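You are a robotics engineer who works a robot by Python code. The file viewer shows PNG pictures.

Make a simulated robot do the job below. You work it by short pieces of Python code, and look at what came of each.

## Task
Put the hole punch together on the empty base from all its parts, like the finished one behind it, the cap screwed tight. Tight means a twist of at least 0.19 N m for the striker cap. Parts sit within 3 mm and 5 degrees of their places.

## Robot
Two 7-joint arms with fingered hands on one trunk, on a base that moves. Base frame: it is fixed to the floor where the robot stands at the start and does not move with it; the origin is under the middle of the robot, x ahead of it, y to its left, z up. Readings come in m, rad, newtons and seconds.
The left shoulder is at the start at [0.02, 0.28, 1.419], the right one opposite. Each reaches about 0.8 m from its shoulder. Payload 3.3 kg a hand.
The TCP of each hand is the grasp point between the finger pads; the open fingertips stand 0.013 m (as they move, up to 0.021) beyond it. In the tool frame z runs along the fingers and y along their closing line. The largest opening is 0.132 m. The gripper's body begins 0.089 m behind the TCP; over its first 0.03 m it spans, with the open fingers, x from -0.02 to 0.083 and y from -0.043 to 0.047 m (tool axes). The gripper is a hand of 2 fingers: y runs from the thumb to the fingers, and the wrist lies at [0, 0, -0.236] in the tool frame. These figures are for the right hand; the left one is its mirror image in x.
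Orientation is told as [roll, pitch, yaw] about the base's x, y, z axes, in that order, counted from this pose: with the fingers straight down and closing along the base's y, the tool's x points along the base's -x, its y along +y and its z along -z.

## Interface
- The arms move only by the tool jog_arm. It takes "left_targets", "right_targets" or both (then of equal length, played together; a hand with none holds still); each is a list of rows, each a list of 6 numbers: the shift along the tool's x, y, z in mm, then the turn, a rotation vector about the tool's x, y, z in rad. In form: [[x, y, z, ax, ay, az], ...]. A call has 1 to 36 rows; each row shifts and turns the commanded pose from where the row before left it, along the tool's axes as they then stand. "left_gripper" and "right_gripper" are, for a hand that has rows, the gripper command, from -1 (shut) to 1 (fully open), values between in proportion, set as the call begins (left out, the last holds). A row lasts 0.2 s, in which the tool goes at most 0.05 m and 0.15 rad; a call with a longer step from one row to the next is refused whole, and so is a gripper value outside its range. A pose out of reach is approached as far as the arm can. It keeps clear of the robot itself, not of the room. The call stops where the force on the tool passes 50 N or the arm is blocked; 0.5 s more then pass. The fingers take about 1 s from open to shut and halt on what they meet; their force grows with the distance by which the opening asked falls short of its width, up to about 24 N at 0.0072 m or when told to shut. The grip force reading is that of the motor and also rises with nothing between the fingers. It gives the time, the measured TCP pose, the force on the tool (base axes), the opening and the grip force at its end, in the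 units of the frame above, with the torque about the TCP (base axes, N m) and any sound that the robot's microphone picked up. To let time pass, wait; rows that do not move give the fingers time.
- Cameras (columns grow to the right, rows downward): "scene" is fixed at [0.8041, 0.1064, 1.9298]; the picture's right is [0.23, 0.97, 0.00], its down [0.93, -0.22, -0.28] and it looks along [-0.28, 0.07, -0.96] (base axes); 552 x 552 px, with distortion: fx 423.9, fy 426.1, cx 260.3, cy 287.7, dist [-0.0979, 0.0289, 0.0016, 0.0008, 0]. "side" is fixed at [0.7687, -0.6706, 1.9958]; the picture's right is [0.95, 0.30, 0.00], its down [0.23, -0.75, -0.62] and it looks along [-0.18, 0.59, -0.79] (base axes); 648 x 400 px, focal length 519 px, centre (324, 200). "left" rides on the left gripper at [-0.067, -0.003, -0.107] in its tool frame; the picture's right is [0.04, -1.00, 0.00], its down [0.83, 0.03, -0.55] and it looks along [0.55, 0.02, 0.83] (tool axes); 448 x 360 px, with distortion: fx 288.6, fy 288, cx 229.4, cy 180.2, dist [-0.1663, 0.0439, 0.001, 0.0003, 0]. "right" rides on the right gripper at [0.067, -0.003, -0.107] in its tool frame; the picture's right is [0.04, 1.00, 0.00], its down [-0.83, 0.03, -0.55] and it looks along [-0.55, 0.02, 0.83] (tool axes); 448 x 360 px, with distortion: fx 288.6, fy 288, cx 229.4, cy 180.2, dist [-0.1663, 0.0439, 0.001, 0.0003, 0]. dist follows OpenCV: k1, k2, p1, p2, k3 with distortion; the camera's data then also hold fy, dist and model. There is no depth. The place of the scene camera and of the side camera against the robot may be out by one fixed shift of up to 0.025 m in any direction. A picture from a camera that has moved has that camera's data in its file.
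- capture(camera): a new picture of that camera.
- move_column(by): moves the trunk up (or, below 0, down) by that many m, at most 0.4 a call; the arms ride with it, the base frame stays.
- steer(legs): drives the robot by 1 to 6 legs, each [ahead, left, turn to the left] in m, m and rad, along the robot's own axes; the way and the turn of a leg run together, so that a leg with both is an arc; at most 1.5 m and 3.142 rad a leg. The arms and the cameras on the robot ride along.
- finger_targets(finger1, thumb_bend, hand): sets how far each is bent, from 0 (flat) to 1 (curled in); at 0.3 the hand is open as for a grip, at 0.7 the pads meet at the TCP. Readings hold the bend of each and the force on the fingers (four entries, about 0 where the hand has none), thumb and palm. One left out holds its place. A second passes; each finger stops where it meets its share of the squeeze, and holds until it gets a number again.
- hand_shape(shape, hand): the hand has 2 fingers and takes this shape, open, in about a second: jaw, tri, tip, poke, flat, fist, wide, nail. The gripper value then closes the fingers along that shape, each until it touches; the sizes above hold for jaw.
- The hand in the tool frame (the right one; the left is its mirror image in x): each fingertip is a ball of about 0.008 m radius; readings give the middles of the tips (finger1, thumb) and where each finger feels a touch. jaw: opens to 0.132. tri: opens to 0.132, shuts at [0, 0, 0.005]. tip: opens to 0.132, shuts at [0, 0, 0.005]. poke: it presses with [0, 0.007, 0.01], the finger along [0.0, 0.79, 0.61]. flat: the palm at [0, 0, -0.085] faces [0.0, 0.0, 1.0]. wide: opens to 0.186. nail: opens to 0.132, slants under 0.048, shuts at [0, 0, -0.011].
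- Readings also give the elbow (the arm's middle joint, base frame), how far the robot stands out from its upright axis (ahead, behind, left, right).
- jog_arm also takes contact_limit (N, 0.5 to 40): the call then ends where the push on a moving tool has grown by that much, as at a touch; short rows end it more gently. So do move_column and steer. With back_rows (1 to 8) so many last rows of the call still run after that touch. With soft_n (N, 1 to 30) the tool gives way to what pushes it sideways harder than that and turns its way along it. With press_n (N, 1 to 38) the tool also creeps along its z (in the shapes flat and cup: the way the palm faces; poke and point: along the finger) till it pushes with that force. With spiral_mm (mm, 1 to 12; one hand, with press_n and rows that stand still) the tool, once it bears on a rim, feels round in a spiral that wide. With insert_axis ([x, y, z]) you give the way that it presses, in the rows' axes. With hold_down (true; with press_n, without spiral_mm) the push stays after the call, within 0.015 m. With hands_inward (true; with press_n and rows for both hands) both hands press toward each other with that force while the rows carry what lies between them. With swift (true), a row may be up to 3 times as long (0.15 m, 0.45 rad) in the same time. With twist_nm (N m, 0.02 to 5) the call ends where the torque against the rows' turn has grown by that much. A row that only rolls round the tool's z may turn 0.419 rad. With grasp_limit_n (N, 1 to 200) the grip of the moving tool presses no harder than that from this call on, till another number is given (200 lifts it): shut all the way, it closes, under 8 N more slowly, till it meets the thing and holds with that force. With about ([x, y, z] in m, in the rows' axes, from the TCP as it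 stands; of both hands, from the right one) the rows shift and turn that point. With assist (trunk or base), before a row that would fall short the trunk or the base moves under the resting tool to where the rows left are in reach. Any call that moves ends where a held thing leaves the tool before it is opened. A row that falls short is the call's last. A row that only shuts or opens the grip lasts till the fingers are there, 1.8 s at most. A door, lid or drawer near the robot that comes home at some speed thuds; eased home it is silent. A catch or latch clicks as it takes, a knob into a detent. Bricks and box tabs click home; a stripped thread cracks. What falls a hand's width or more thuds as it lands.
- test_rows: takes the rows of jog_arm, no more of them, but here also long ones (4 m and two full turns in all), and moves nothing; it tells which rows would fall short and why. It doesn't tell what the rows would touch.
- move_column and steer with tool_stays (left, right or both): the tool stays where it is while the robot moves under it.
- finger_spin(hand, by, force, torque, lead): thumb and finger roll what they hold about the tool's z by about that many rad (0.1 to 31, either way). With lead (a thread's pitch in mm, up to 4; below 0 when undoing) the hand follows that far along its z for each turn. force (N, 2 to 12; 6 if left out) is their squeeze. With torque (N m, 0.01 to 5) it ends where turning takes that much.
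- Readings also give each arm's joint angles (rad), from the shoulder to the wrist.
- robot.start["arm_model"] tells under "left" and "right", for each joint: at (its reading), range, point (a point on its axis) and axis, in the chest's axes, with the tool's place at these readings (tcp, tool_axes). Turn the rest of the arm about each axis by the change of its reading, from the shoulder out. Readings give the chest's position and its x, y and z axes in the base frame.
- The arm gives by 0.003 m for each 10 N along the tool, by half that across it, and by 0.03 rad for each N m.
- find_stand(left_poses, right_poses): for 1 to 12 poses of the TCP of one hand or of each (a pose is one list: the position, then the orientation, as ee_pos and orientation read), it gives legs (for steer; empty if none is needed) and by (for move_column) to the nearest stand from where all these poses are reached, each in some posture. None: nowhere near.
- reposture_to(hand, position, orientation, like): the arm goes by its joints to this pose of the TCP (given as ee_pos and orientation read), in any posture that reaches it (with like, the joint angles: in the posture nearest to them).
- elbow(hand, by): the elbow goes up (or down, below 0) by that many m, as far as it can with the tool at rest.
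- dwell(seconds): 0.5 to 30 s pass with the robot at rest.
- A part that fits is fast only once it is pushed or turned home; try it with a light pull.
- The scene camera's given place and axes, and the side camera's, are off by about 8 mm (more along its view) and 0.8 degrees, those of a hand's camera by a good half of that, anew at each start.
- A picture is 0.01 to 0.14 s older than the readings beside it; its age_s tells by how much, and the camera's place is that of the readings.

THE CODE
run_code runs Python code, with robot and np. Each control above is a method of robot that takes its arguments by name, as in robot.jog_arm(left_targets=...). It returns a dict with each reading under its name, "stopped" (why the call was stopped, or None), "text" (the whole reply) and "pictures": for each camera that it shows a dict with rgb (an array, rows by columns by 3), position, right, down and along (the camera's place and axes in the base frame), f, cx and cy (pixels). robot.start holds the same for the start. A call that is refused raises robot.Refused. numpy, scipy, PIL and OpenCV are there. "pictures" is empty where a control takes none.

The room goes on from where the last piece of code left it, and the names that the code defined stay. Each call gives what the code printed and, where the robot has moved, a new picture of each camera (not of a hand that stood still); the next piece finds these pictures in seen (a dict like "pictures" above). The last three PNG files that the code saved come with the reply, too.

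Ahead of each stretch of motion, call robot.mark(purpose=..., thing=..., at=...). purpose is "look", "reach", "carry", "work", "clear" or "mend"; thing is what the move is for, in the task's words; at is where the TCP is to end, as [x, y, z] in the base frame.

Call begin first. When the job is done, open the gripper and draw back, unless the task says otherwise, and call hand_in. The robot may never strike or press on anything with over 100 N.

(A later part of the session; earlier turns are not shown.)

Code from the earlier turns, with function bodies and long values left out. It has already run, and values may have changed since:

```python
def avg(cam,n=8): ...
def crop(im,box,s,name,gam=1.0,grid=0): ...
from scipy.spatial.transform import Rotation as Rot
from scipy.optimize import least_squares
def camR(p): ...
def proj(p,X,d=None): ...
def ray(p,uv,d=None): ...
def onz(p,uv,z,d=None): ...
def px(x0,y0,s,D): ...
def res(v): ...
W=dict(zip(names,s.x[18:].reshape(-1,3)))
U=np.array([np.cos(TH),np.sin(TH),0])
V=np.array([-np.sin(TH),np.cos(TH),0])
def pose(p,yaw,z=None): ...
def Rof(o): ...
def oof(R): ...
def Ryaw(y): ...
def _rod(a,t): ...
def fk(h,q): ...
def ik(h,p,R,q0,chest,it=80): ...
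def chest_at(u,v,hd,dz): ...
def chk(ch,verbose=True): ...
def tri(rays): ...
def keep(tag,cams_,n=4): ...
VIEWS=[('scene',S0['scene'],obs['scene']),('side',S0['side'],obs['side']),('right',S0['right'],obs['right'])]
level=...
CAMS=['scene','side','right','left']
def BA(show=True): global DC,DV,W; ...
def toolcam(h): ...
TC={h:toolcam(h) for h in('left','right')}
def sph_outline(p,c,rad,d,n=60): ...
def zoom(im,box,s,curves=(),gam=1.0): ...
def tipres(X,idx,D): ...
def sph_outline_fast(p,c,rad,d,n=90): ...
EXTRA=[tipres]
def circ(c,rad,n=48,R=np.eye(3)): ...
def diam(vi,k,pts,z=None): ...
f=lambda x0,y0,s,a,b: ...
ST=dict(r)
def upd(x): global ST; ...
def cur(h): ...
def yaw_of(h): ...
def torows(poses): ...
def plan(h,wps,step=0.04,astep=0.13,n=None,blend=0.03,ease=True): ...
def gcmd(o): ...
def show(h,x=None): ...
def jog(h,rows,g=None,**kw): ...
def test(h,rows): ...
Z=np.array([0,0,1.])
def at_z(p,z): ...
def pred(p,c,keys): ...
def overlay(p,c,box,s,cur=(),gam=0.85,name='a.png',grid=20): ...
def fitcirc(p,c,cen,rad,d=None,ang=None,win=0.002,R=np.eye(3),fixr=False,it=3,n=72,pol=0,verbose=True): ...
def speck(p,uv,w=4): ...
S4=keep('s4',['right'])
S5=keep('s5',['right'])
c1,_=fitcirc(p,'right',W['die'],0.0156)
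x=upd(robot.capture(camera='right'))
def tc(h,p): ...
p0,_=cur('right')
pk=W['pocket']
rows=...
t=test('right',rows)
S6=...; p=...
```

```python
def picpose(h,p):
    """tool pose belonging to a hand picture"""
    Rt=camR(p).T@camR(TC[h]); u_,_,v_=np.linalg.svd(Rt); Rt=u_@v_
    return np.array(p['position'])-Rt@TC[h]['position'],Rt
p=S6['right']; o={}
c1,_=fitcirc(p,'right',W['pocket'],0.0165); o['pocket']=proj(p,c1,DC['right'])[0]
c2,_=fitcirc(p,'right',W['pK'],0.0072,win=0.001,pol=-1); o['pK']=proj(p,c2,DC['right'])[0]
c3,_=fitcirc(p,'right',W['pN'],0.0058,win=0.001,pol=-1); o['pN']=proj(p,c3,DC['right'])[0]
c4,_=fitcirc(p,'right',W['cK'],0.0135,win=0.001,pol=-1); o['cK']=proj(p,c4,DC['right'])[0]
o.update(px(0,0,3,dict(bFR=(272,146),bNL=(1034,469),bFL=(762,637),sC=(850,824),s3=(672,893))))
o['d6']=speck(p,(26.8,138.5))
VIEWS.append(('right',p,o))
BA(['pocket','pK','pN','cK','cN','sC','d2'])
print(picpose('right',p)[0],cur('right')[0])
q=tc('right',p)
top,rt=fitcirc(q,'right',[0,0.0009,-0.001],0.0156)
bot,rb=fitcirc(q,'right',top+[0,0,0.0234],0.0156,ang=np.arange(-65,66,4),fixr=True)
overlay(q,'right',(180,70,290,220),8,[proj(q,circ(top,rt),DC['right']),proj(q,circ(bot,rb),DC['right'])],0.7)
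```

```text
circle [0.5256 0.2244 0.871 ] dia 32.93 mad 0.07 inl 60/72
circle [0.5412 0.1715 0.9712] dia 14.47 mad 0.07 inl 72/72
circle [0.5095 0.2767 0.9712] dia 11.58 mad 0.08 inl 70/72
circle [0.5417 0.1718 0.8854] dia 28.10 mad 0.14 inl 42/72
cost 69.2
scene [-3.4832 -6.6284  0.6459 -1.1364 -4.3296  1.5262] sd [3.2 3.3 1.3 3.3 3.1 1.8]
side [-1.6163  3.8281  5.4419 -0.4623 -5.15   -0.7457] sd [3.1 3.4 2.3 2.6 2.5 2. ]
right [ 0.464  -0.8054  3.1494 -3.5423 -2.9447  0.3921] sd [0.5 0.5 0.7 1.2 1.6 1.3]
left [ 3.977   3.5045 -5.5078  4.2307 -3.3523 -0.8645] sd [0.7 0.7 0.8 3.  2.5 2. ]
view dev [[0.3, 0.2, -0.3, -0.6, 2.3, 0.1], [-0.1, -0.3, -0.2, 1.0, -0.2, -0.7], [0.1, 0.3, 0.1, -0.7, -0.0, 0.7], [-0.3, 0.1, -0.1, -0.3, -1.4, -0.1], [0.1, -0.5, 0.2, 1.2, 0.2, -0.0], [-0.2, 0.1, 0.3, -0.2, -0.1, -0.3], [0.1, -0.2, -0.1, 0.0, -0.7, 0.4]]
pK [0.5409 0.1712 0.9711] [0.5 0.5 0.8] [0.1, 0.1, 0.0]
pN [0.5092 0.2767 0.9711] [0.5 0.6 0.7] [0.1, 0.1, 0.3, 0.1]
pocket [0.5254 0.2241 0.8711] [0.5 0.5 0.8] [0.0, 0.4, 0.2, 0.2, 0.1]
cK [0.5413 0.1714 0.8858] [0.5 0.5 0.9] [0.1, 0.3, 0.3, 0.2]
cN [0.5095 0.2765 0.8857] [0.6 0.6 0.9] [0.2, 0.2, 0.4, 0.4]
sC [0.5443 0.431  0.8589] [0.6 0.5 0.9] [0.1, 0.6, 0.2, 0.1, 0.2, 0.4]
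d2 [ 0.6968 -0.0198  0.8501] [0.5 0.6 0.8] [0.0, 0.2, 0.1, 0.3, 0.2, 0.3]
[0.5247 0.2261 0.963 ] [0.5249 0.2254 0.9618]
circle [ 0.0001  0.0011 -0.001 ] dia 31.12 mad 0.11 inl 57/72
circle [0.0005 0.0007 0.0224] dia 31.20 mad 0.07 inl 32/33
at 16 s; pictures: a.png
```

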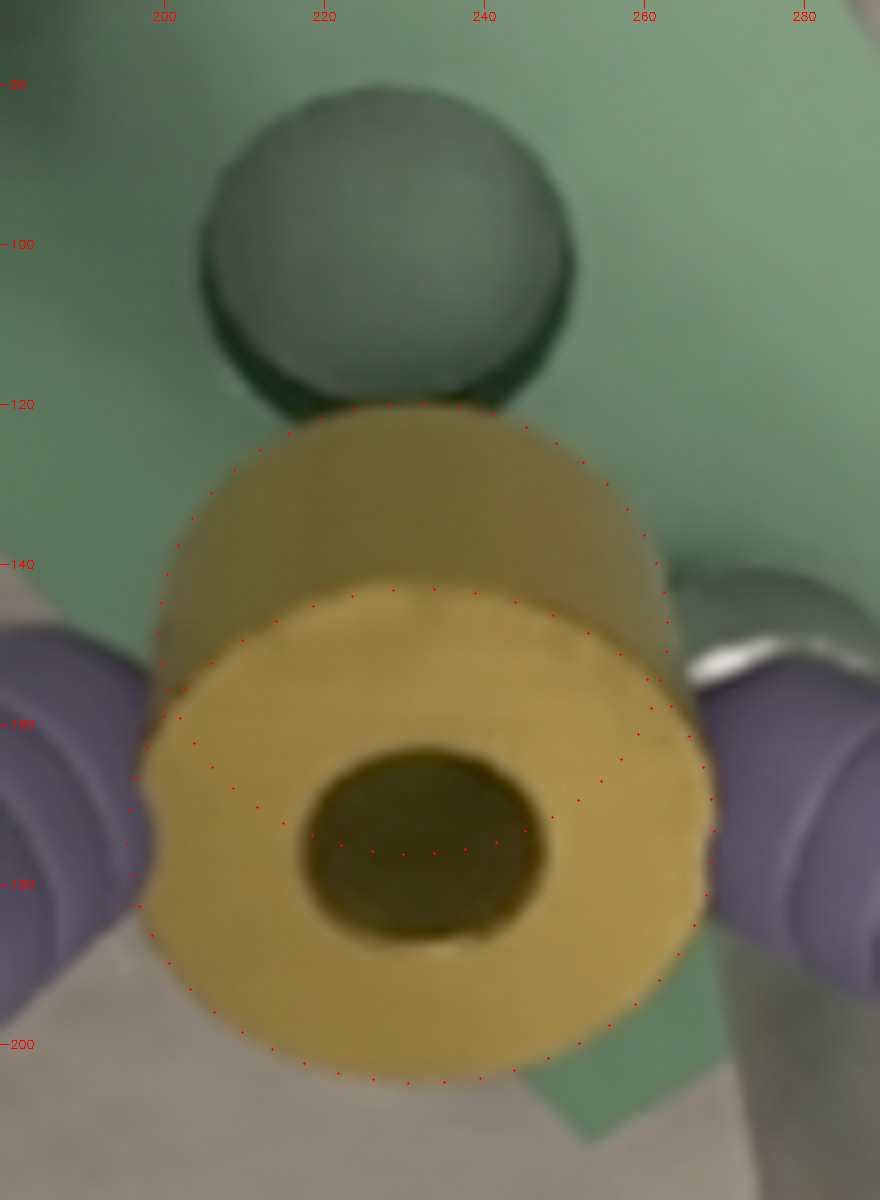

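```python
def true_pose(h,vi=-1):
    """tool pose corrected by the adjustment of view vi"""
    c,p,o=VIEWS[vi]; t,Rt=picpose(h,p); e=DV[vi]; R=camR(p)
    dR=Rot.from_rotvec(R.T@e[3:]).as_matrix(); cp=np.array(p['position'])
    return cp+R.T@e[:3]+dR@(t-cp), dR@Rt
def setcur(h,t,R):
    ST[h+'_ee_pos']=list(t); ST[h+'_orientation']=list(oof(R))
t,Rt=true_pose('right'); print(t,np.degrees(oof(Rt))); setcur('right',t,Rt)
DB=bot.copy(); Rg=Ryaw(65)
tg=W['pocket']+Z*0.006-Rg@DB; print(tg)
jog('right',plan('right',[(tg,Rg)],step=0.018))
S7=keep('s7',['right']); p=S7['right']
c4,_=fitcirc(p,'right',W['cK'],0.014,win=0.002,pol=-1)
q=tc('right',p)
top,rt=fitcirc(q,'right',top,0.0156); bot,rb=fitcirc(q,'right',top+[0,0,0.0234],0.0156,ang=np.arange(-65,66,4),fixr=True)
t,Rt=picpose('right',p); print(t,cur('right')[0],'die bottom',t+Rt@bot)
overlay(p,'right',(90,20,330,220),5,[proj(p,circ(W['pocket'],0.0165),DC['right']),proj(p,circ(W['cK'],0.014),DC['right'])],0.7)
```

```text
[0.5246 0.2258 0.9629] [ 0.0625  0.3866 65.3932]
[0.5262 0.2242 0.8995]
right stopped: None t 18.1 pos [0.5278 0.2217 0.8989] ori [ 0.   0.  64.8] F [0.7, 0.1, -1.3] M [-0.02, -0.01, 0.03] open 0.0253 grip 16.2 tips [[-0.0003, 0.0213, 0.0051], [0.0004, -0.0196, 0.0052]] ff [14.5, 0.0, 0.1, 0.0, 14.6, 0.0] q [1.817, -0.12, -1.981, 1.862, -1.089, 0.096, 1.119]
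    ["right joints allow a turn about the tool's z of: [1.92, -2.618]"]
circle [0.541  0.1723 0.8858] dia 29.27 mad 0.10 inl 43/72
circle [ 0.0003  0.001  -0.001 ] dia 31.20 mad 0.07 inl 61/72
circle [0.0007 0.0007 0.0224] dia 31.20 mad 0.07 inl 25/33
[0.5267 0.2234 0.8987] [0.5278 0.2217 0.8989] die bottom [0.5257 0.2232 0.8763]
at 18 s; pictures: scene, right, side, a.png
```

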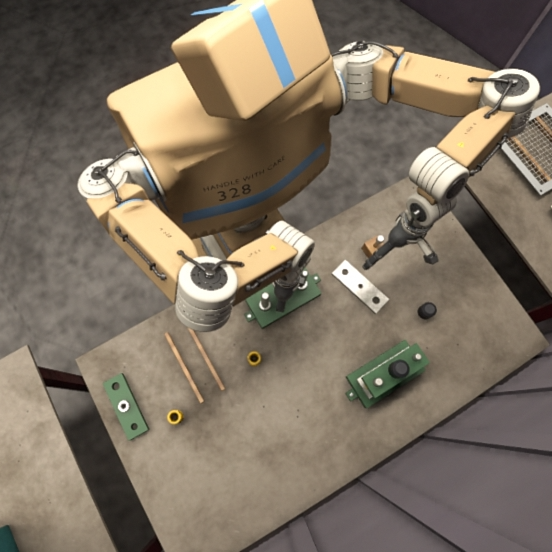

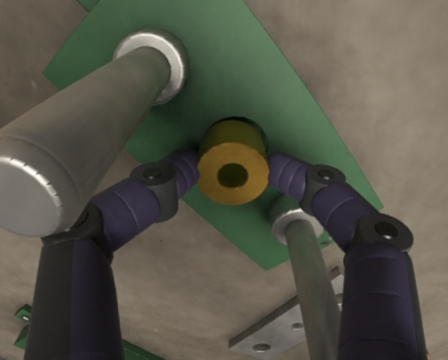

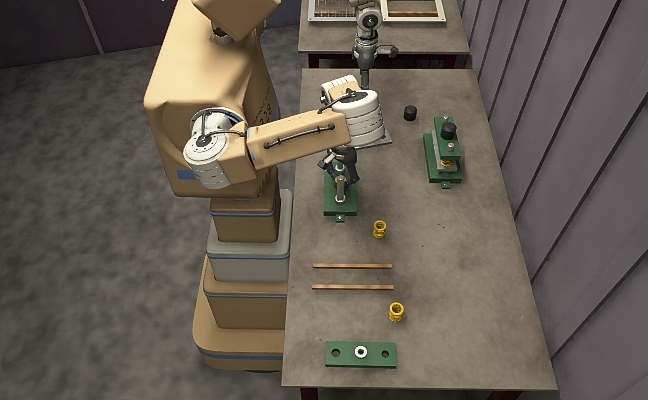

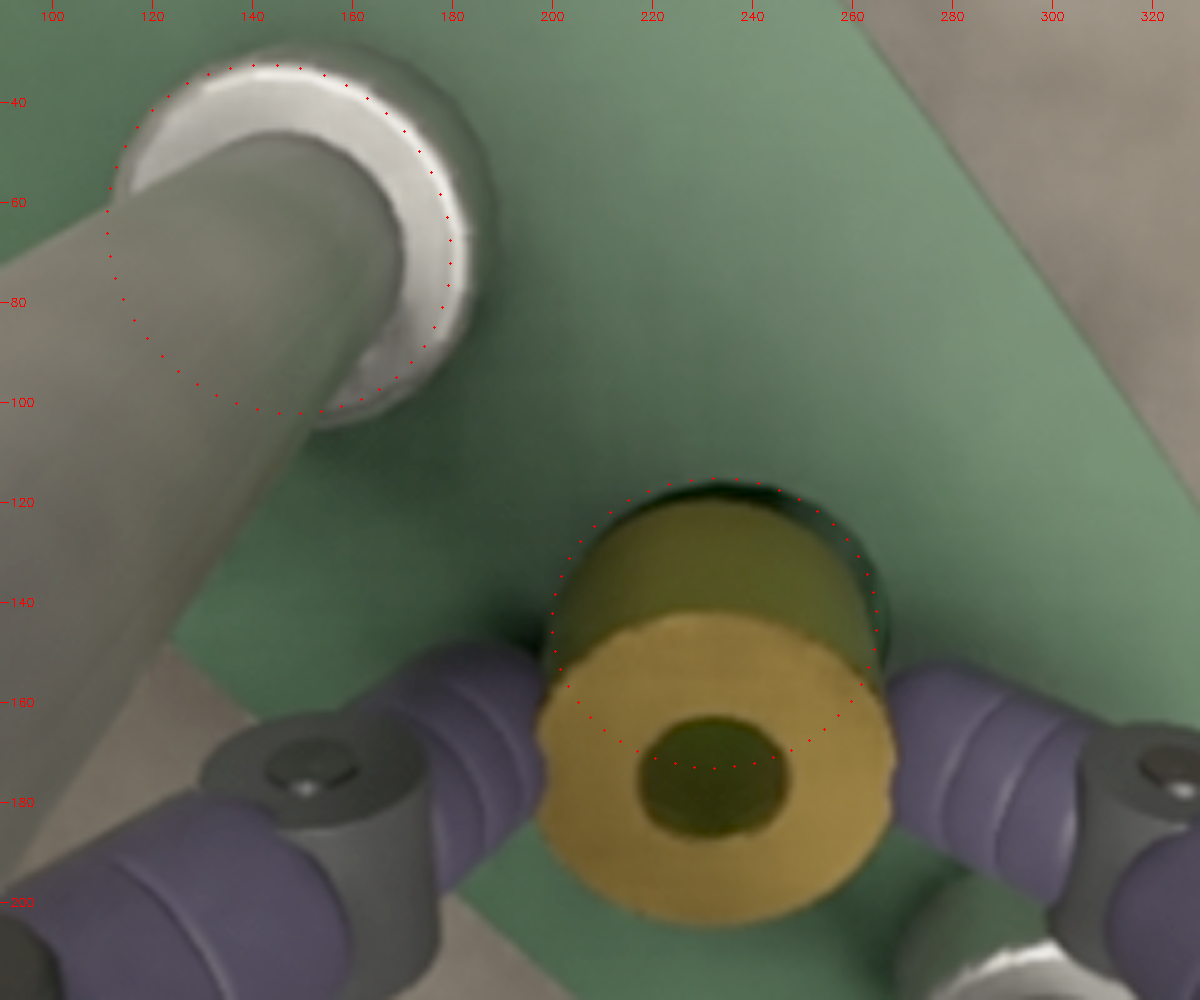

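```python
pk_t=Rt.T@(W['pocket']-t); print(pk_t)
c1,_=fitcirc(q,'right',pk_t+[0,0.001,0],0.0165,ang=np.arange(-20,86,3),fixr=True,win=0.001,pol=1)
ck_t=Rt.T@(W['cK']-t); print(ck_t)
c2,r2=fitcirc(q,'right',ck_t+[0,0.001,0],0.0095,ang=np.arange(-20,140,4),win=0.001,pol=1)
print('offset pocket - die',c1-bot)
overlay(q,'right',(90,20,330,220),5,[proj(q,circ(c1,0.0165),DC['right']),proj(q,circ(c2,r2),DC['right'])],0.7)
```

```text
[0.     0.0013 0.0276]
circle [-0.0003  0.0028  0.0276] dia 33.00 mad 0.08 inl 36/36
[ 0.0409 -0.0354  0.0126]
circle [ 0.0404 -0.0346  0.0126] dia 19.31 mad 0.03 inl 40/40
offset pocket - die [-0.001   0.0021  0.0052]
at 18 s; pictures: a.png
```

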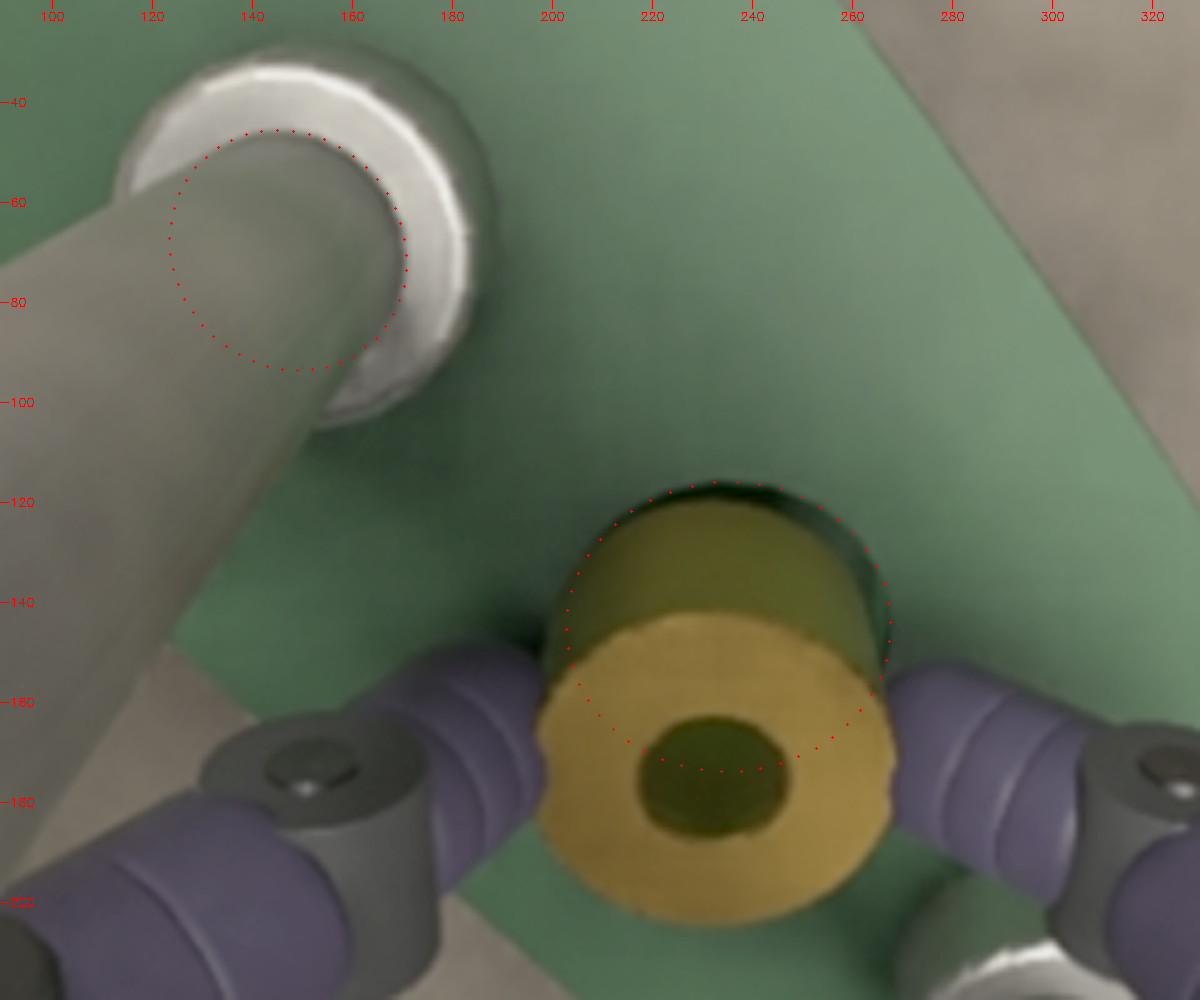

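```python
jog('right',[[-0.9,1.9,1,0,0,0],[0,0,1,0,0,0]]+[[0,0,2,0,0,0]]*8,contact_limit=5)
S8=keep('s8',['right']); p=S8['right']; q=tc('right',p)
top2,rt=fitcirc(q,'right',top,0.0156); t,Rt=picpose('right',p); print(t,'die top',t+Rt@top2)
overlay(q,'right',(90,20,330,220),5,[],0.7)
```

```text
right stopped: stopped in row 10 (right hand): the force on the tool changed by as much as was asked; the commanded pose now lies on the row's line, as far along as the tool got t 20.6 pos [0.5267 0.2228 0.8856] ori [ 0.   -0.11 64.8 ] F [0.1, 0.2, 0.4] M [-0.01, -0.04, -0.01] open 0.0253 grip 15.9 tips [[-0.0003, 0.0213, 0.0051], [0.0004, -0.0196, 0.0052]] ff [14.9, 0.0, 0.0, 0.0, 16.1, 0.1] q [1.785, -0.131, -2.0, 1.845, -1.082, 0.068, 1.11]
    ["right joints allow a turn about the tool's z of: [1.92, -2.443]", "stopped in row 10 (right hand): the force on the tool changed by as much as was asked; the commanded pose now lies on the row's line, as far along as the tool got"]
circle [ 0.0004  0.0009 -0.001 ] dia 31.31 mad 0.09 inl 63/72
[0.5248 0.2237 0.8857] die top [0.5238 0.2238 0.8867]
at 21 s; pictures: scene, right, side, a.png
```

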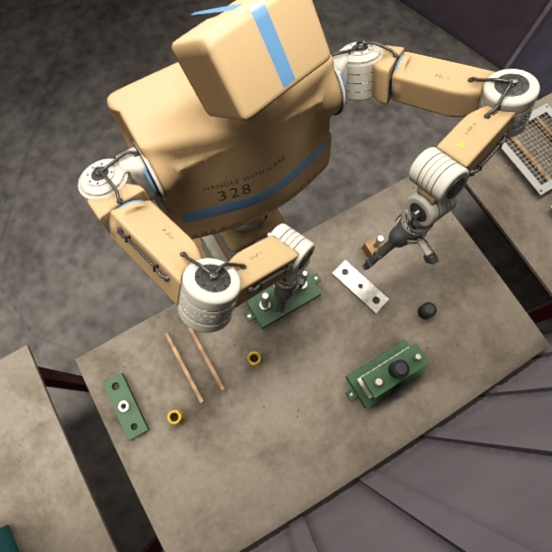

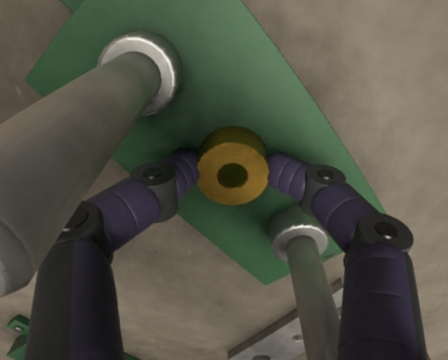

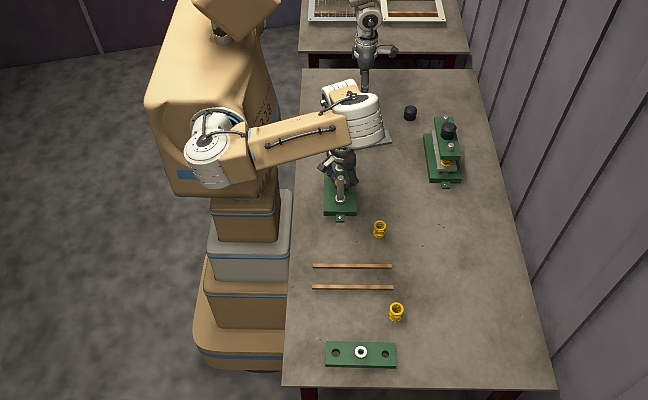

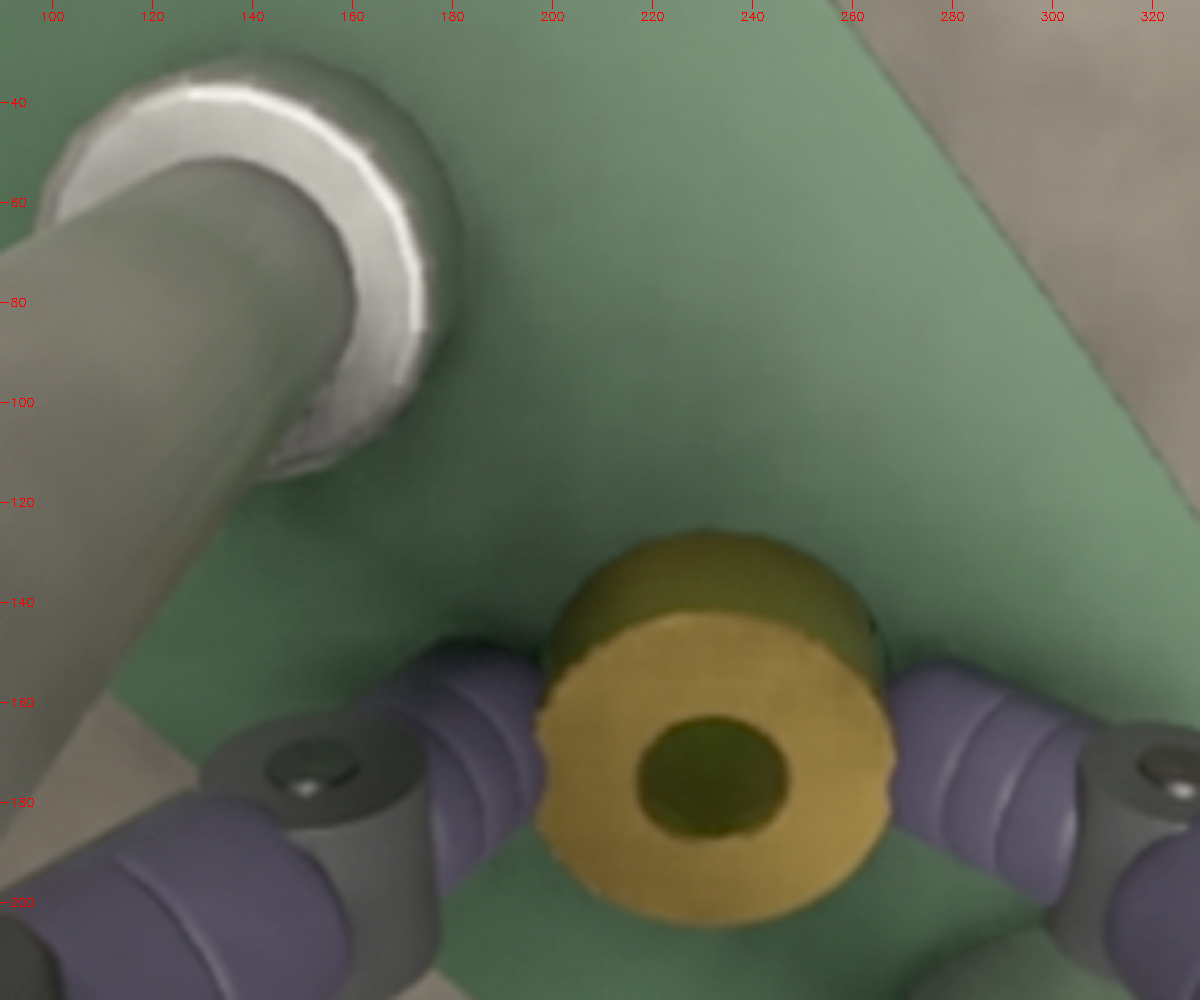

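```python
robot.mark(purpose='clear',thing='die',at=[0.525,0.224,1.03])
jog('right',[[0,0,0,0,0,0],[0,0,0,0,0,0]],gcmd(0.05))
S9=keep('s9',['right']); p=S9['right']; q=tc('right',p)
top2,rt=fitcirc(q,'right',top,0.0156); t,Rt=picpose('right',p); print(t,'die top',t+Rt@top2)
overlay(q,'right',(90,20,330,220),5,[],0.7)
```

```text
right stopped: None t 22.2 pos [0.5266 0.2231 0.8856] ori [ 0.   0.  64.8] F [-0.5, 0.5, 2.3] M [0.03, 0.02, -0.01] open 0.0531 grip 0.0 tips [[0.0, 0.0358, 0.0055], [0.0005, -0.0342, 0.0047]] ff [0.2, 0.0, 0.1, 0.0, 0.0, 0.0] q [1.785, -0.131, -2.0, 1.843, -1.08, 0.07, 1.108]
    ["right joints allow a turn about the tool's z of: [1.92, -2.443]"]
circle [ 0.003   0.0009 -0.001 ] dia 30.30 mad 0.07 inl 70/72
[0.5248 0.2239 0.8858] die top [0.5227 0.2216 0.8868]
at 22 s; pictures: scene, right, side, a.png
```

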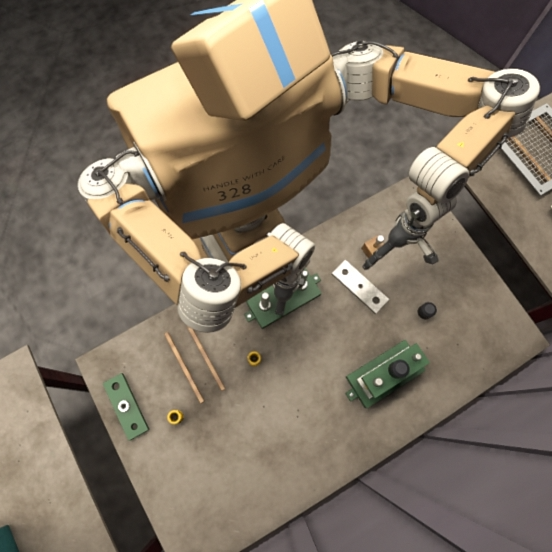

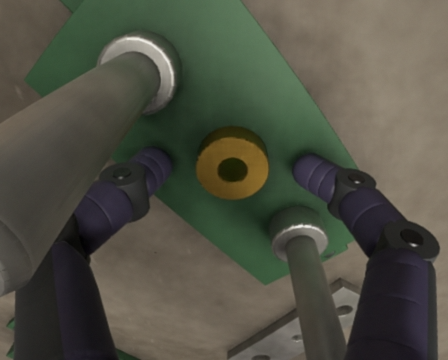

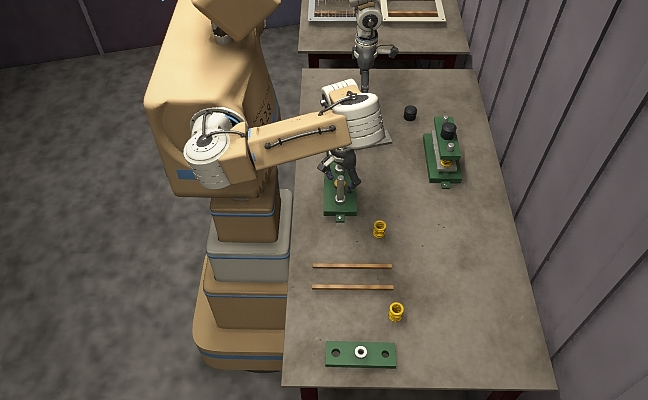

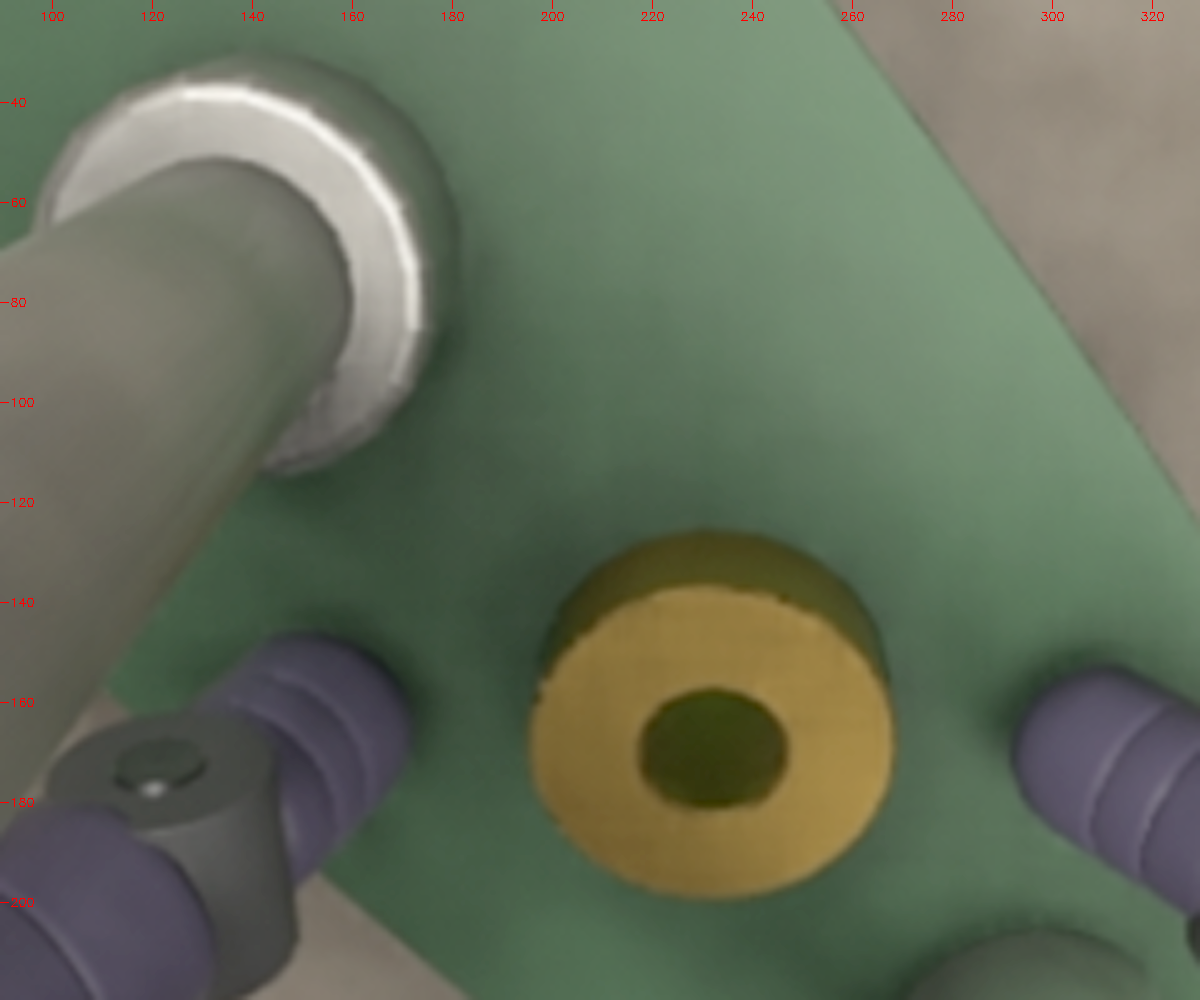

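```python
v=W['sB']-W['sS']; ya=np.degrees(np.arctan2(v[1],v[0]))+180; print(ya)
p0,_=cur('right')
rr=plan('right',[(at_z(p0,1.02),Ryaw(65)),(at_z(W['sp1'],1.02)-U*0.03,Ryaw(65)),(at_z(W['sp2'],0.96),Ryaw(65))],step=0.035)
l0,_=cur('left'); sc=W['sC']
rl=plan('left',[(l0*0.5+at_z(sc,1.01)*0.5,Ryaw(100)),(at_z(sc,0.995),Ryaw(180)),(at_z(sc,0.94),Ryaw(ya))],astep=0.145)
print(len(rr),len(rl))
n=max(len(rr),len(rl)); Z6=[0.]*6
rr2=rr+[Z6]*(n-len(rr)); rl2=[Z6]*(n-len(rl))+rl
print(robot.test_rows(left_targets=rl2,right_targets=rr2)['text'])
print(np.abs(np.array(rl)[:,3:]).max(), np.linalg.norm(np.array(rr)[:,:3],axis=1).max())
```

```text
211.68649800292826
17 25
every row is in reach
left fingertips at the last pose, as now bent (base frame): [[0.583, 0.368, 0.936], [0.505, 0.494, 0.936]]
right fingertips at the last pose, as now bent (base frame): [[0.725, -0.089, 0.956], [0.788, -0.119, 0.956]]
0.14173444268055072 34.07333903413875
at 22 s; pictures: scene, side
```

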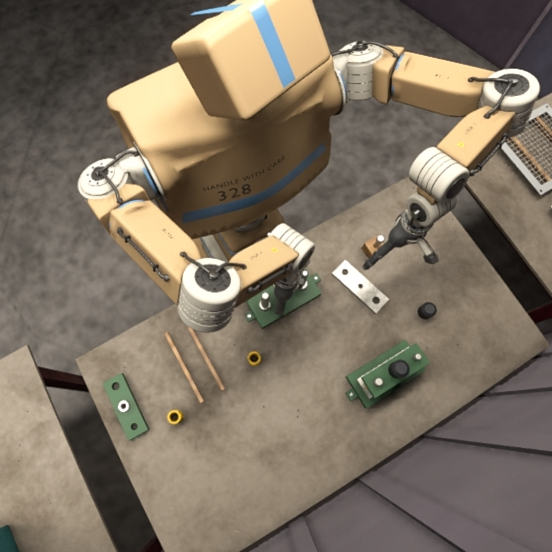

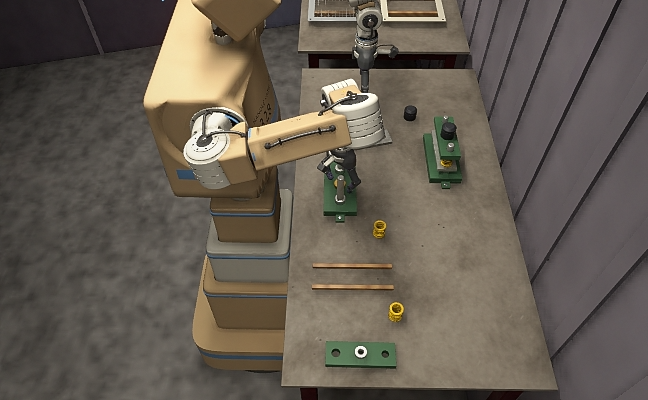

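```python
jog('right',plan('right',[(at_z(p0,1.015),Ryaw(65))],step=0.04))
rr=plan('right',[(at_z(W['sp1'],1.015)-U*0.03,Ryaw(65)),(at_z(W['sp2'],0.96),Ryaw(65))],step=0.03)
n=len(rl); rr2=rr+[Z6]*(n-len(rr))
robot.mark(purpose='reach',thing='steel plate',at=[float(sc[0]),float(sc[1]),0.864])
x=upd(robot.jog_arm(left_targets=rl,right_targets=rr2,left_gripper=gcmd(0.074))); show('left',x); show('right',x)
S10=keep('s10',['left','right'])
p=S10['left']
overlay(p,'left',(0,0,448,360),3,[proj(p,circ(W[k],rr_),DC['left']) for k,rr_ in(('sS',0.0086),('sC',0.0065),('sB',0.01),('cap',0.012))],0.9)
p=S10['right']
overlay(p,'right',(0,0,448,360),3,[proj(p,circ(W[k],rr_),DC['right']) for k,rr_ in(('sp1',0.016),('sp2',0.016))],0.9,'b.png')
```

```text
right stopped: None t 23.8 pos [0.5264 0.2221 1.0163] ori [ 0.   -0.11 64.8 ] F [0.0, -0.5, 0.3] M [0.01, 0.0, -0.03] open 0.0509 grip 0.1 tips [[0.0001, 0.0334, 0.0058], [0.0005, -0.0342, 0.0047]] ff [0.1, 0.1, 0.0, 0.1, 0.0, 0.0] q [2.086, -0.04, -1.754, 1.93, -1.197, 0.391, 1.159]
    ["right joints allow a turn about the tool's z of: [1.92, -4.363]"]
left stopped: None t 29.8 pos [0.5446 0.4294 0.9406] ori [  -0.17    0.4  -148.51] F [-0.6, -0.3, -0.1] M [0.01, -0.01, -0.01] open 0.075 grip 0.1 tips [[-0.0003, 0.0441, 0.0063], [0.0009, -0.0459, 0.0054]] ff [0.0, 0.0, 0.0, 0.0, 0.0, 0.0] q [1.866, 0.3, -1.937, 1.881, -1.225, 0.161, 1.819]
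    ["left joints allow a turn about the tool's z of: [4.887, -1.222]", "right joints allow a turn about the tool's z of: [3.142, -2.793]"]
right stopped: None t 29.8 pos [ 0.7586 -0.1036  0.9596] ori [-0.11 -0.23 65.37] F [0.4, 0.1, -0.1] M [-0.01, 0.03, -0.01] open 0.0509 grip 0.0 tips [[0.0001, 0.0334, 0.0058], [0.0005, -0.0342, 0.0047]] ff [0.0, 0.0, 0.0, 0.1, 0.0, 0.0] q [2.066, 0.843, -2.272, 1.597, -1.225, 0.298, -0.152]
    ["left joints allow a turn about the tool's z of: [4.887, -1.222]", "right joints allow a turn about the tool's z of: [3.142, -2.793]"]
at 30 s; pictures: scene, right, left, side, a.png, b.png
```

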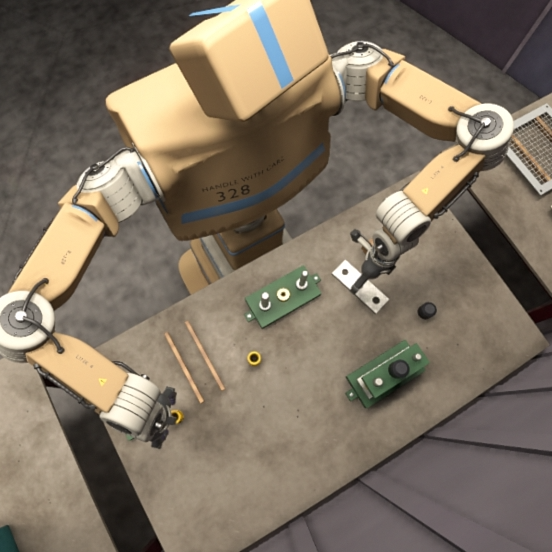

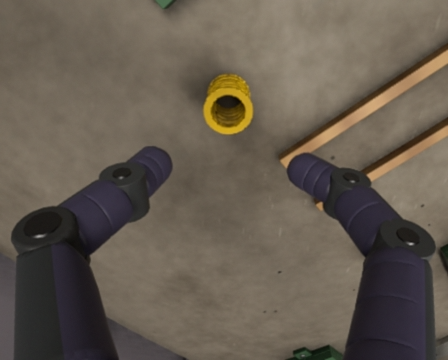

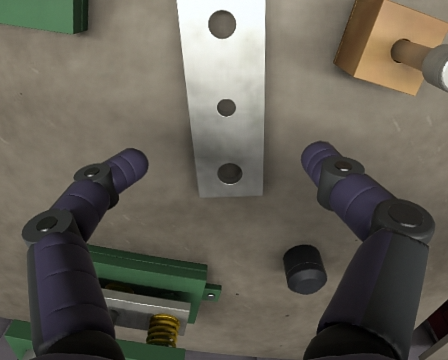

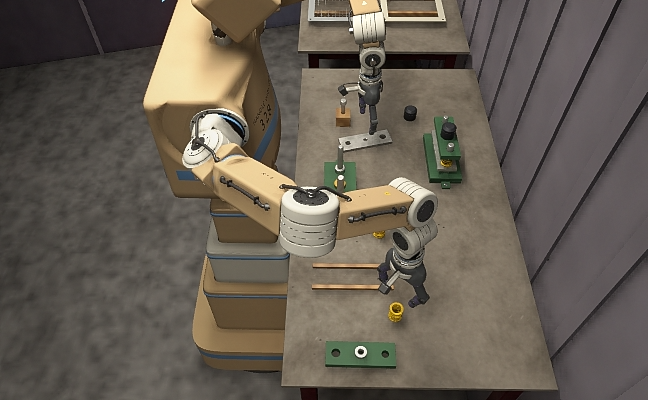

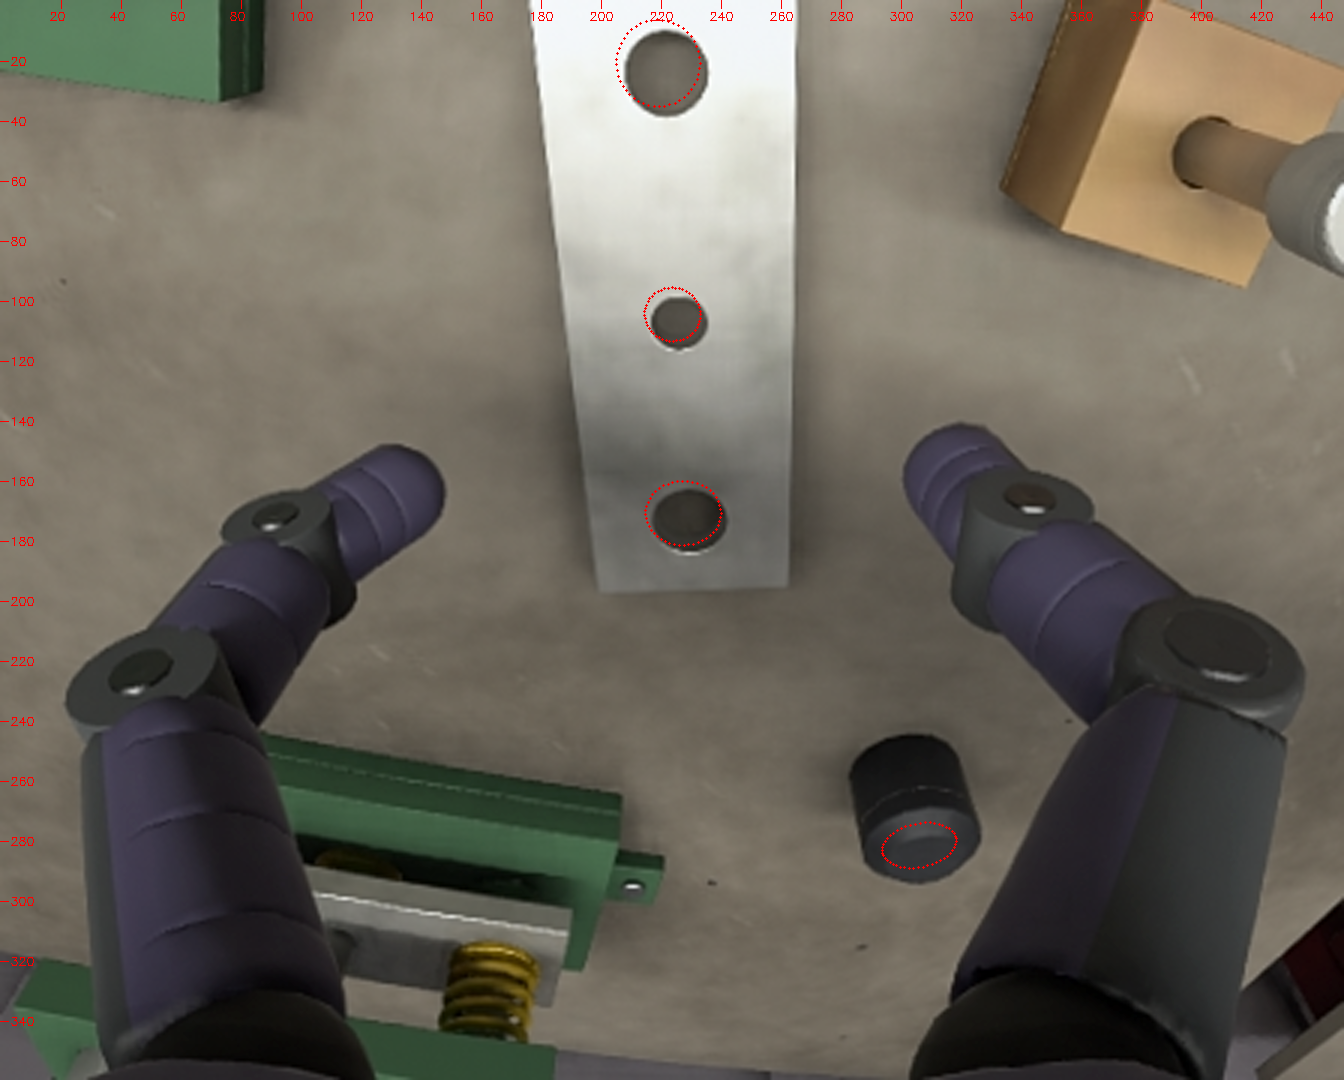

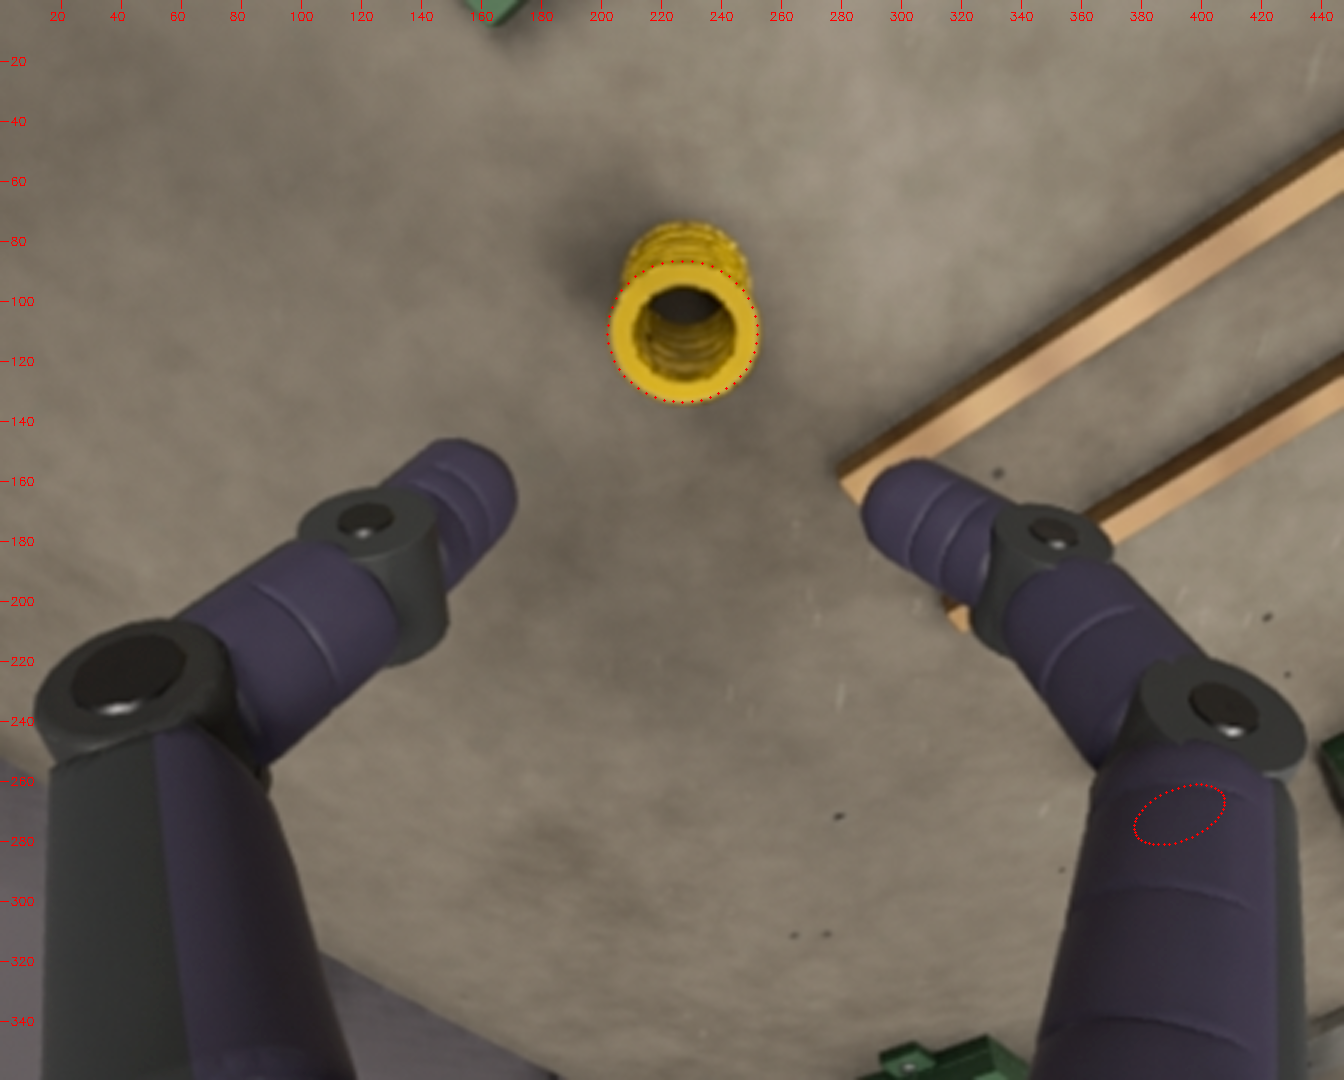

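```python
p=S10['left']; o={}
for k,rr_ in(('sS',0.0086),('sC',0.0065),('sB',0.01)):
    c1,r1=fitcirc(p,'left',W[k]+[0.0005,0.002,0],rr_,win=0.003,pol=1,it=4); o[k]=proj(p,c1,DC['left'])[0]
o.update(px(0,0,3,dict(s3=(600,591),s4=(789,586),bFL=(220,100),k2=(1060,230),k3=(1247,288),mb2=(618,841),cap=(922,849))))
o['d6']=speck(p,(20.6,93.2),3)
q=tri([ray(p,o['d6'],DC['left'])]+[ray(v[1],v[2]['d6'],DC[v[0]]) for v in VIEWS if 'd6' in v[2]]); print(q)
o.pop('d6')
VIEWS.append(('left',p,o))
p=S10['right']; o={}
c1,_=fitcirc(p,'right',W['sp2'],0.016); c2,_=fitcirc(p,'right',c1,0.011,pol=1); o['sp2']=proj(p,c1,DC['right'])[0]
o.update(px(0,0,3,dict(t4=(493,27))))
for k in('d1','d2','d3','d7','d8'): o[k]=speck(p,proj(p,W[k],DC['right'])[0],3)
VIEWS.append(('right',p,o))
import inspect
src=None
def BA(show=True,pn=0.0007):
    global W,DC,DV
    cnt={}
    for c,p,o in VIEWS:
        for k in o: cnt[k]=cnt.get(k,0)+1
    lv={k for L in level for k in L}
    names=[k for k in cnt if cnt[k]>=2 or k in lv]
    X0=[]
    for k in names:
        if k in W: X0.append(W[k])
        else:
            rs=[ray(p,o[k],DC[c]) for c,p,o in VIEWS if k in o]
            X0.append(tri(rs)[0] if len(rs)>1 else rs[0][0]+rs[0][1]*(0.85-rs[0][0][2])/rs[0][1][2])
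    nv=len(VIEWS); idx={k:i for i,k in enumerate(names)}
    pre=[([idx[k] for k in o if k in idx],np.array([o[k] for k in o if k in idx])) for c,p,o in VIEWS]
    def res(v):
        D=v[:24].reshape(4,6); E=v[24:24+6*nv].reshape(nv,6); X=v[24+6*nv:].reshape(-1,3); r=[]
        for (c,p,o),e,(ii,uv) in zip(VIEWS,E,pre):
            r.append(((proj(p,X[ii],D[CAMS.index(c)]+e)-uv)/0.3).ravel())
            r.append(e[:3]/pn); r.append(e[3:]/0.0015)
        for c,d in zip(CAMS,D):
            f=c in('scene','side'); r.append(d[:3]/(0.012 if f else 0.003)); r.append(d[3:]/(0.009 if f else 0.006))
        for L in level:
            ii=[idx[k] for k in L if k in idx]
            if len(ii)>1: z=X[ii,2]; r.append((z-z.mean())/0.0002)
        r+= [np.atleast_1d(f(X,idx,D)) for f in EXTRA]
        return np.concatenate(r)
    x0=np.r_[np.ravel([DC[c] for c in CAMS]),np.ravel(DV),np.zeros(6*(nv-len(DV))),np.ravel(X0)]
    s=least_squares(res,x0,loss='soft_l1',f_scale=2,x_scale=0.001,max_nfev=20)
    DC=dict(zip(CAMS,s.x[:24].reshape(4,6))); DV=s.x[24:24+6*nv].reshape(nv,6)
    W=dict(W); W.update(zip(names,s.x[24+6*nv:].reshape(-1,3)))
    C=np.linalg.pinv(s.jac.T@s.jac); sd=np.sqrt(np.diag(C))
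    print('cost',round(s.cost,1))
    for i,c in list(enumerate(CAMS))[2:]: print(c,DC[c]*1000,'sd',np.round(sd[6*i:6*i+6]*1000,1))
    print('view dev',np.round(DV[-3:]*1000,1).tolist())
    for k in names:
        e=[np.linalg.norm(proj(p,W[k],DC[c]+dv)[0]-o[k]).round(1) for (c,p,o),dv in zip(VIEWS,DV) if k in o]
        if show is True or (show and k in show) or max(e)>1.2: print(k,W[k],np.round(sd[24+6*nv+3*idx[k]:][:3]*1000,1),[float(x) for x in e])
def vert(X,idx,D):
    return np.r_[(X[idx['pK']]-X[idx['cK']])[:2],(X[idx['pN']]-X[idx['cN']])[:2],((X[idx['pK']]+X[idx['pN']])/2-X[idx['pocket']])[:2]]/0.00015
EXTRA=[tipres,vert]
BA(['pocket','pK','pN','cK','sS','sC','sB','d2','sp1','sp2','cap','punch','ms1','mt1','mcap','neck','tB'])
print(np.linalg.norm(W['sB']-W['sS']),np.linalg.norm(W['pK']-W['pN']), tipres(None,None,np.array([DC[c] for c in CAMS])))
```

```text
circle [0.4986 0.4045 0.8588] dia 17.34 mad 0.06 inl 72/72
circle [0.5453 0.4333 0.8589] dia 13.06 mad 0.07 inl 70/72
circle [0.5923 0.4623 0.8588] dia 19.81 mad 0.08 inl 69/72
(array([0.733 , 0.197 , 0.7529]), [0.0555, 0.0084, 0.0128, 0.0467])
circle [ 0.758  -0.1037  0.8875] dia 31.75 mad 0.12 inl 62/72
circle [ 0.7581 -0.1038  0.8875] dia 22.04 mad 0.10 inl 69/72
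cost 103.2
right [ 0.4311 -0.332   3.3929 -2.0994 -2.0577  1.1563] sd [0.5 0.5 0.7 1.1 1.3 1.4]
left [ 4.0797  2.664  -6.1349  1.0867 -5.8228 -1.6221] sd [0.6 0.6 0.7 2.2 2.1 1.8]
view dev [[0.2, 0.0, -0.2, -0.2, -0.4, 0.8], [-0.6, -1.2, 0.1, 0.2, -0.9, 0.0], [-0.7, 0.1, 0.0, 0.7, -0.3, -0.8]]
pK [0.5409 0.1718 0.9711] [0.5 0.5 0.8] [0.1, 0.2, 0.2]
pN [0.5092 0.2773 0.9711] [0.4 0.5 0.7] [0.1, 0.1, 0.3, 0.0]
pocket [0.5251 0.2246 0.8711] [0.4 0.4 0.8] [0.0, 0.4, 0.2, 0.2, 0.1]
cK [0.541  0.1719 0.886 ] [0.5 0.5 0.9] [0.1, 0.3, 0.2, 0.3]
sS [0.4977 0.4028 0.8592] [0.5 0.5 0.9] [0.3, 0.2, 0.0, 0.3, 0.3]
sC [0.5443 0.4315 0.8592] [0.5 0.5 0.8] [0.1, 0.6, 0.0, 0.3, 0.2, 0.2, 0.3]
sB [0.5912 0.4602 0.8591] [0.6 0.5 0.9] [0.1, 0.2, 0.2, 0.1]
punch [0.4544 0.4956 0.9388] [0.7 0.5 1.2] [0.1, 0.1, 0.0, 0.0]
sp1 [0.6654 0.1143 0.8872] [0.5 0.5 0.8] [0.2, 0.4, 0.6, 0.2, 0.1, 0.2]
sp2 [ 0.7586 -0.1036  0.8872] [0.7 0.6 0.8] [0.2, 0.4, 0.1, 0.8, 0.2]
neck [ 0.7054 -0.2231  0.8748] [0.9 0.8 1.2] [0.1, 0.1, 0.1]
tB [ 0.6523 -0.2383  0.865 ] [0.9 0.8 1. ] [0.1, 0.2, 0.3]
d2 [ 0.6964 -0.0192  0.8499] [0.6 0.5 0.8] [0.0, 0.2, 0.1, 0.3, 0.2, 0.2, 0.1]
cap [0.6516 0.5804 0.8826] [0.8 0.9 1.1] [0.9, 0.5, 0.3, 0.2]
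mcap [0.7784 0.4247 0.9885] [0.8 1.1 1.4] [0.5, 0.3, 0.5]
mt1 [0.7752 0.3441 0.9504] [0.7 0.7 1. ] [0.7, 0.5, 0.4, 0.2]
ms1 [0.7746 0.3428 0.8984] [0.7 0.7 1.1] [0.2, 0.4, 0.2, 0.2]
0.10969926797543068 0.11019389528660868 [ 0.2089 -0.117  -0.1555 -0.2854  0.6557  1.1985  0.8496  0.0888]
at 30 s; pictures: none, as the robot has not moved
```

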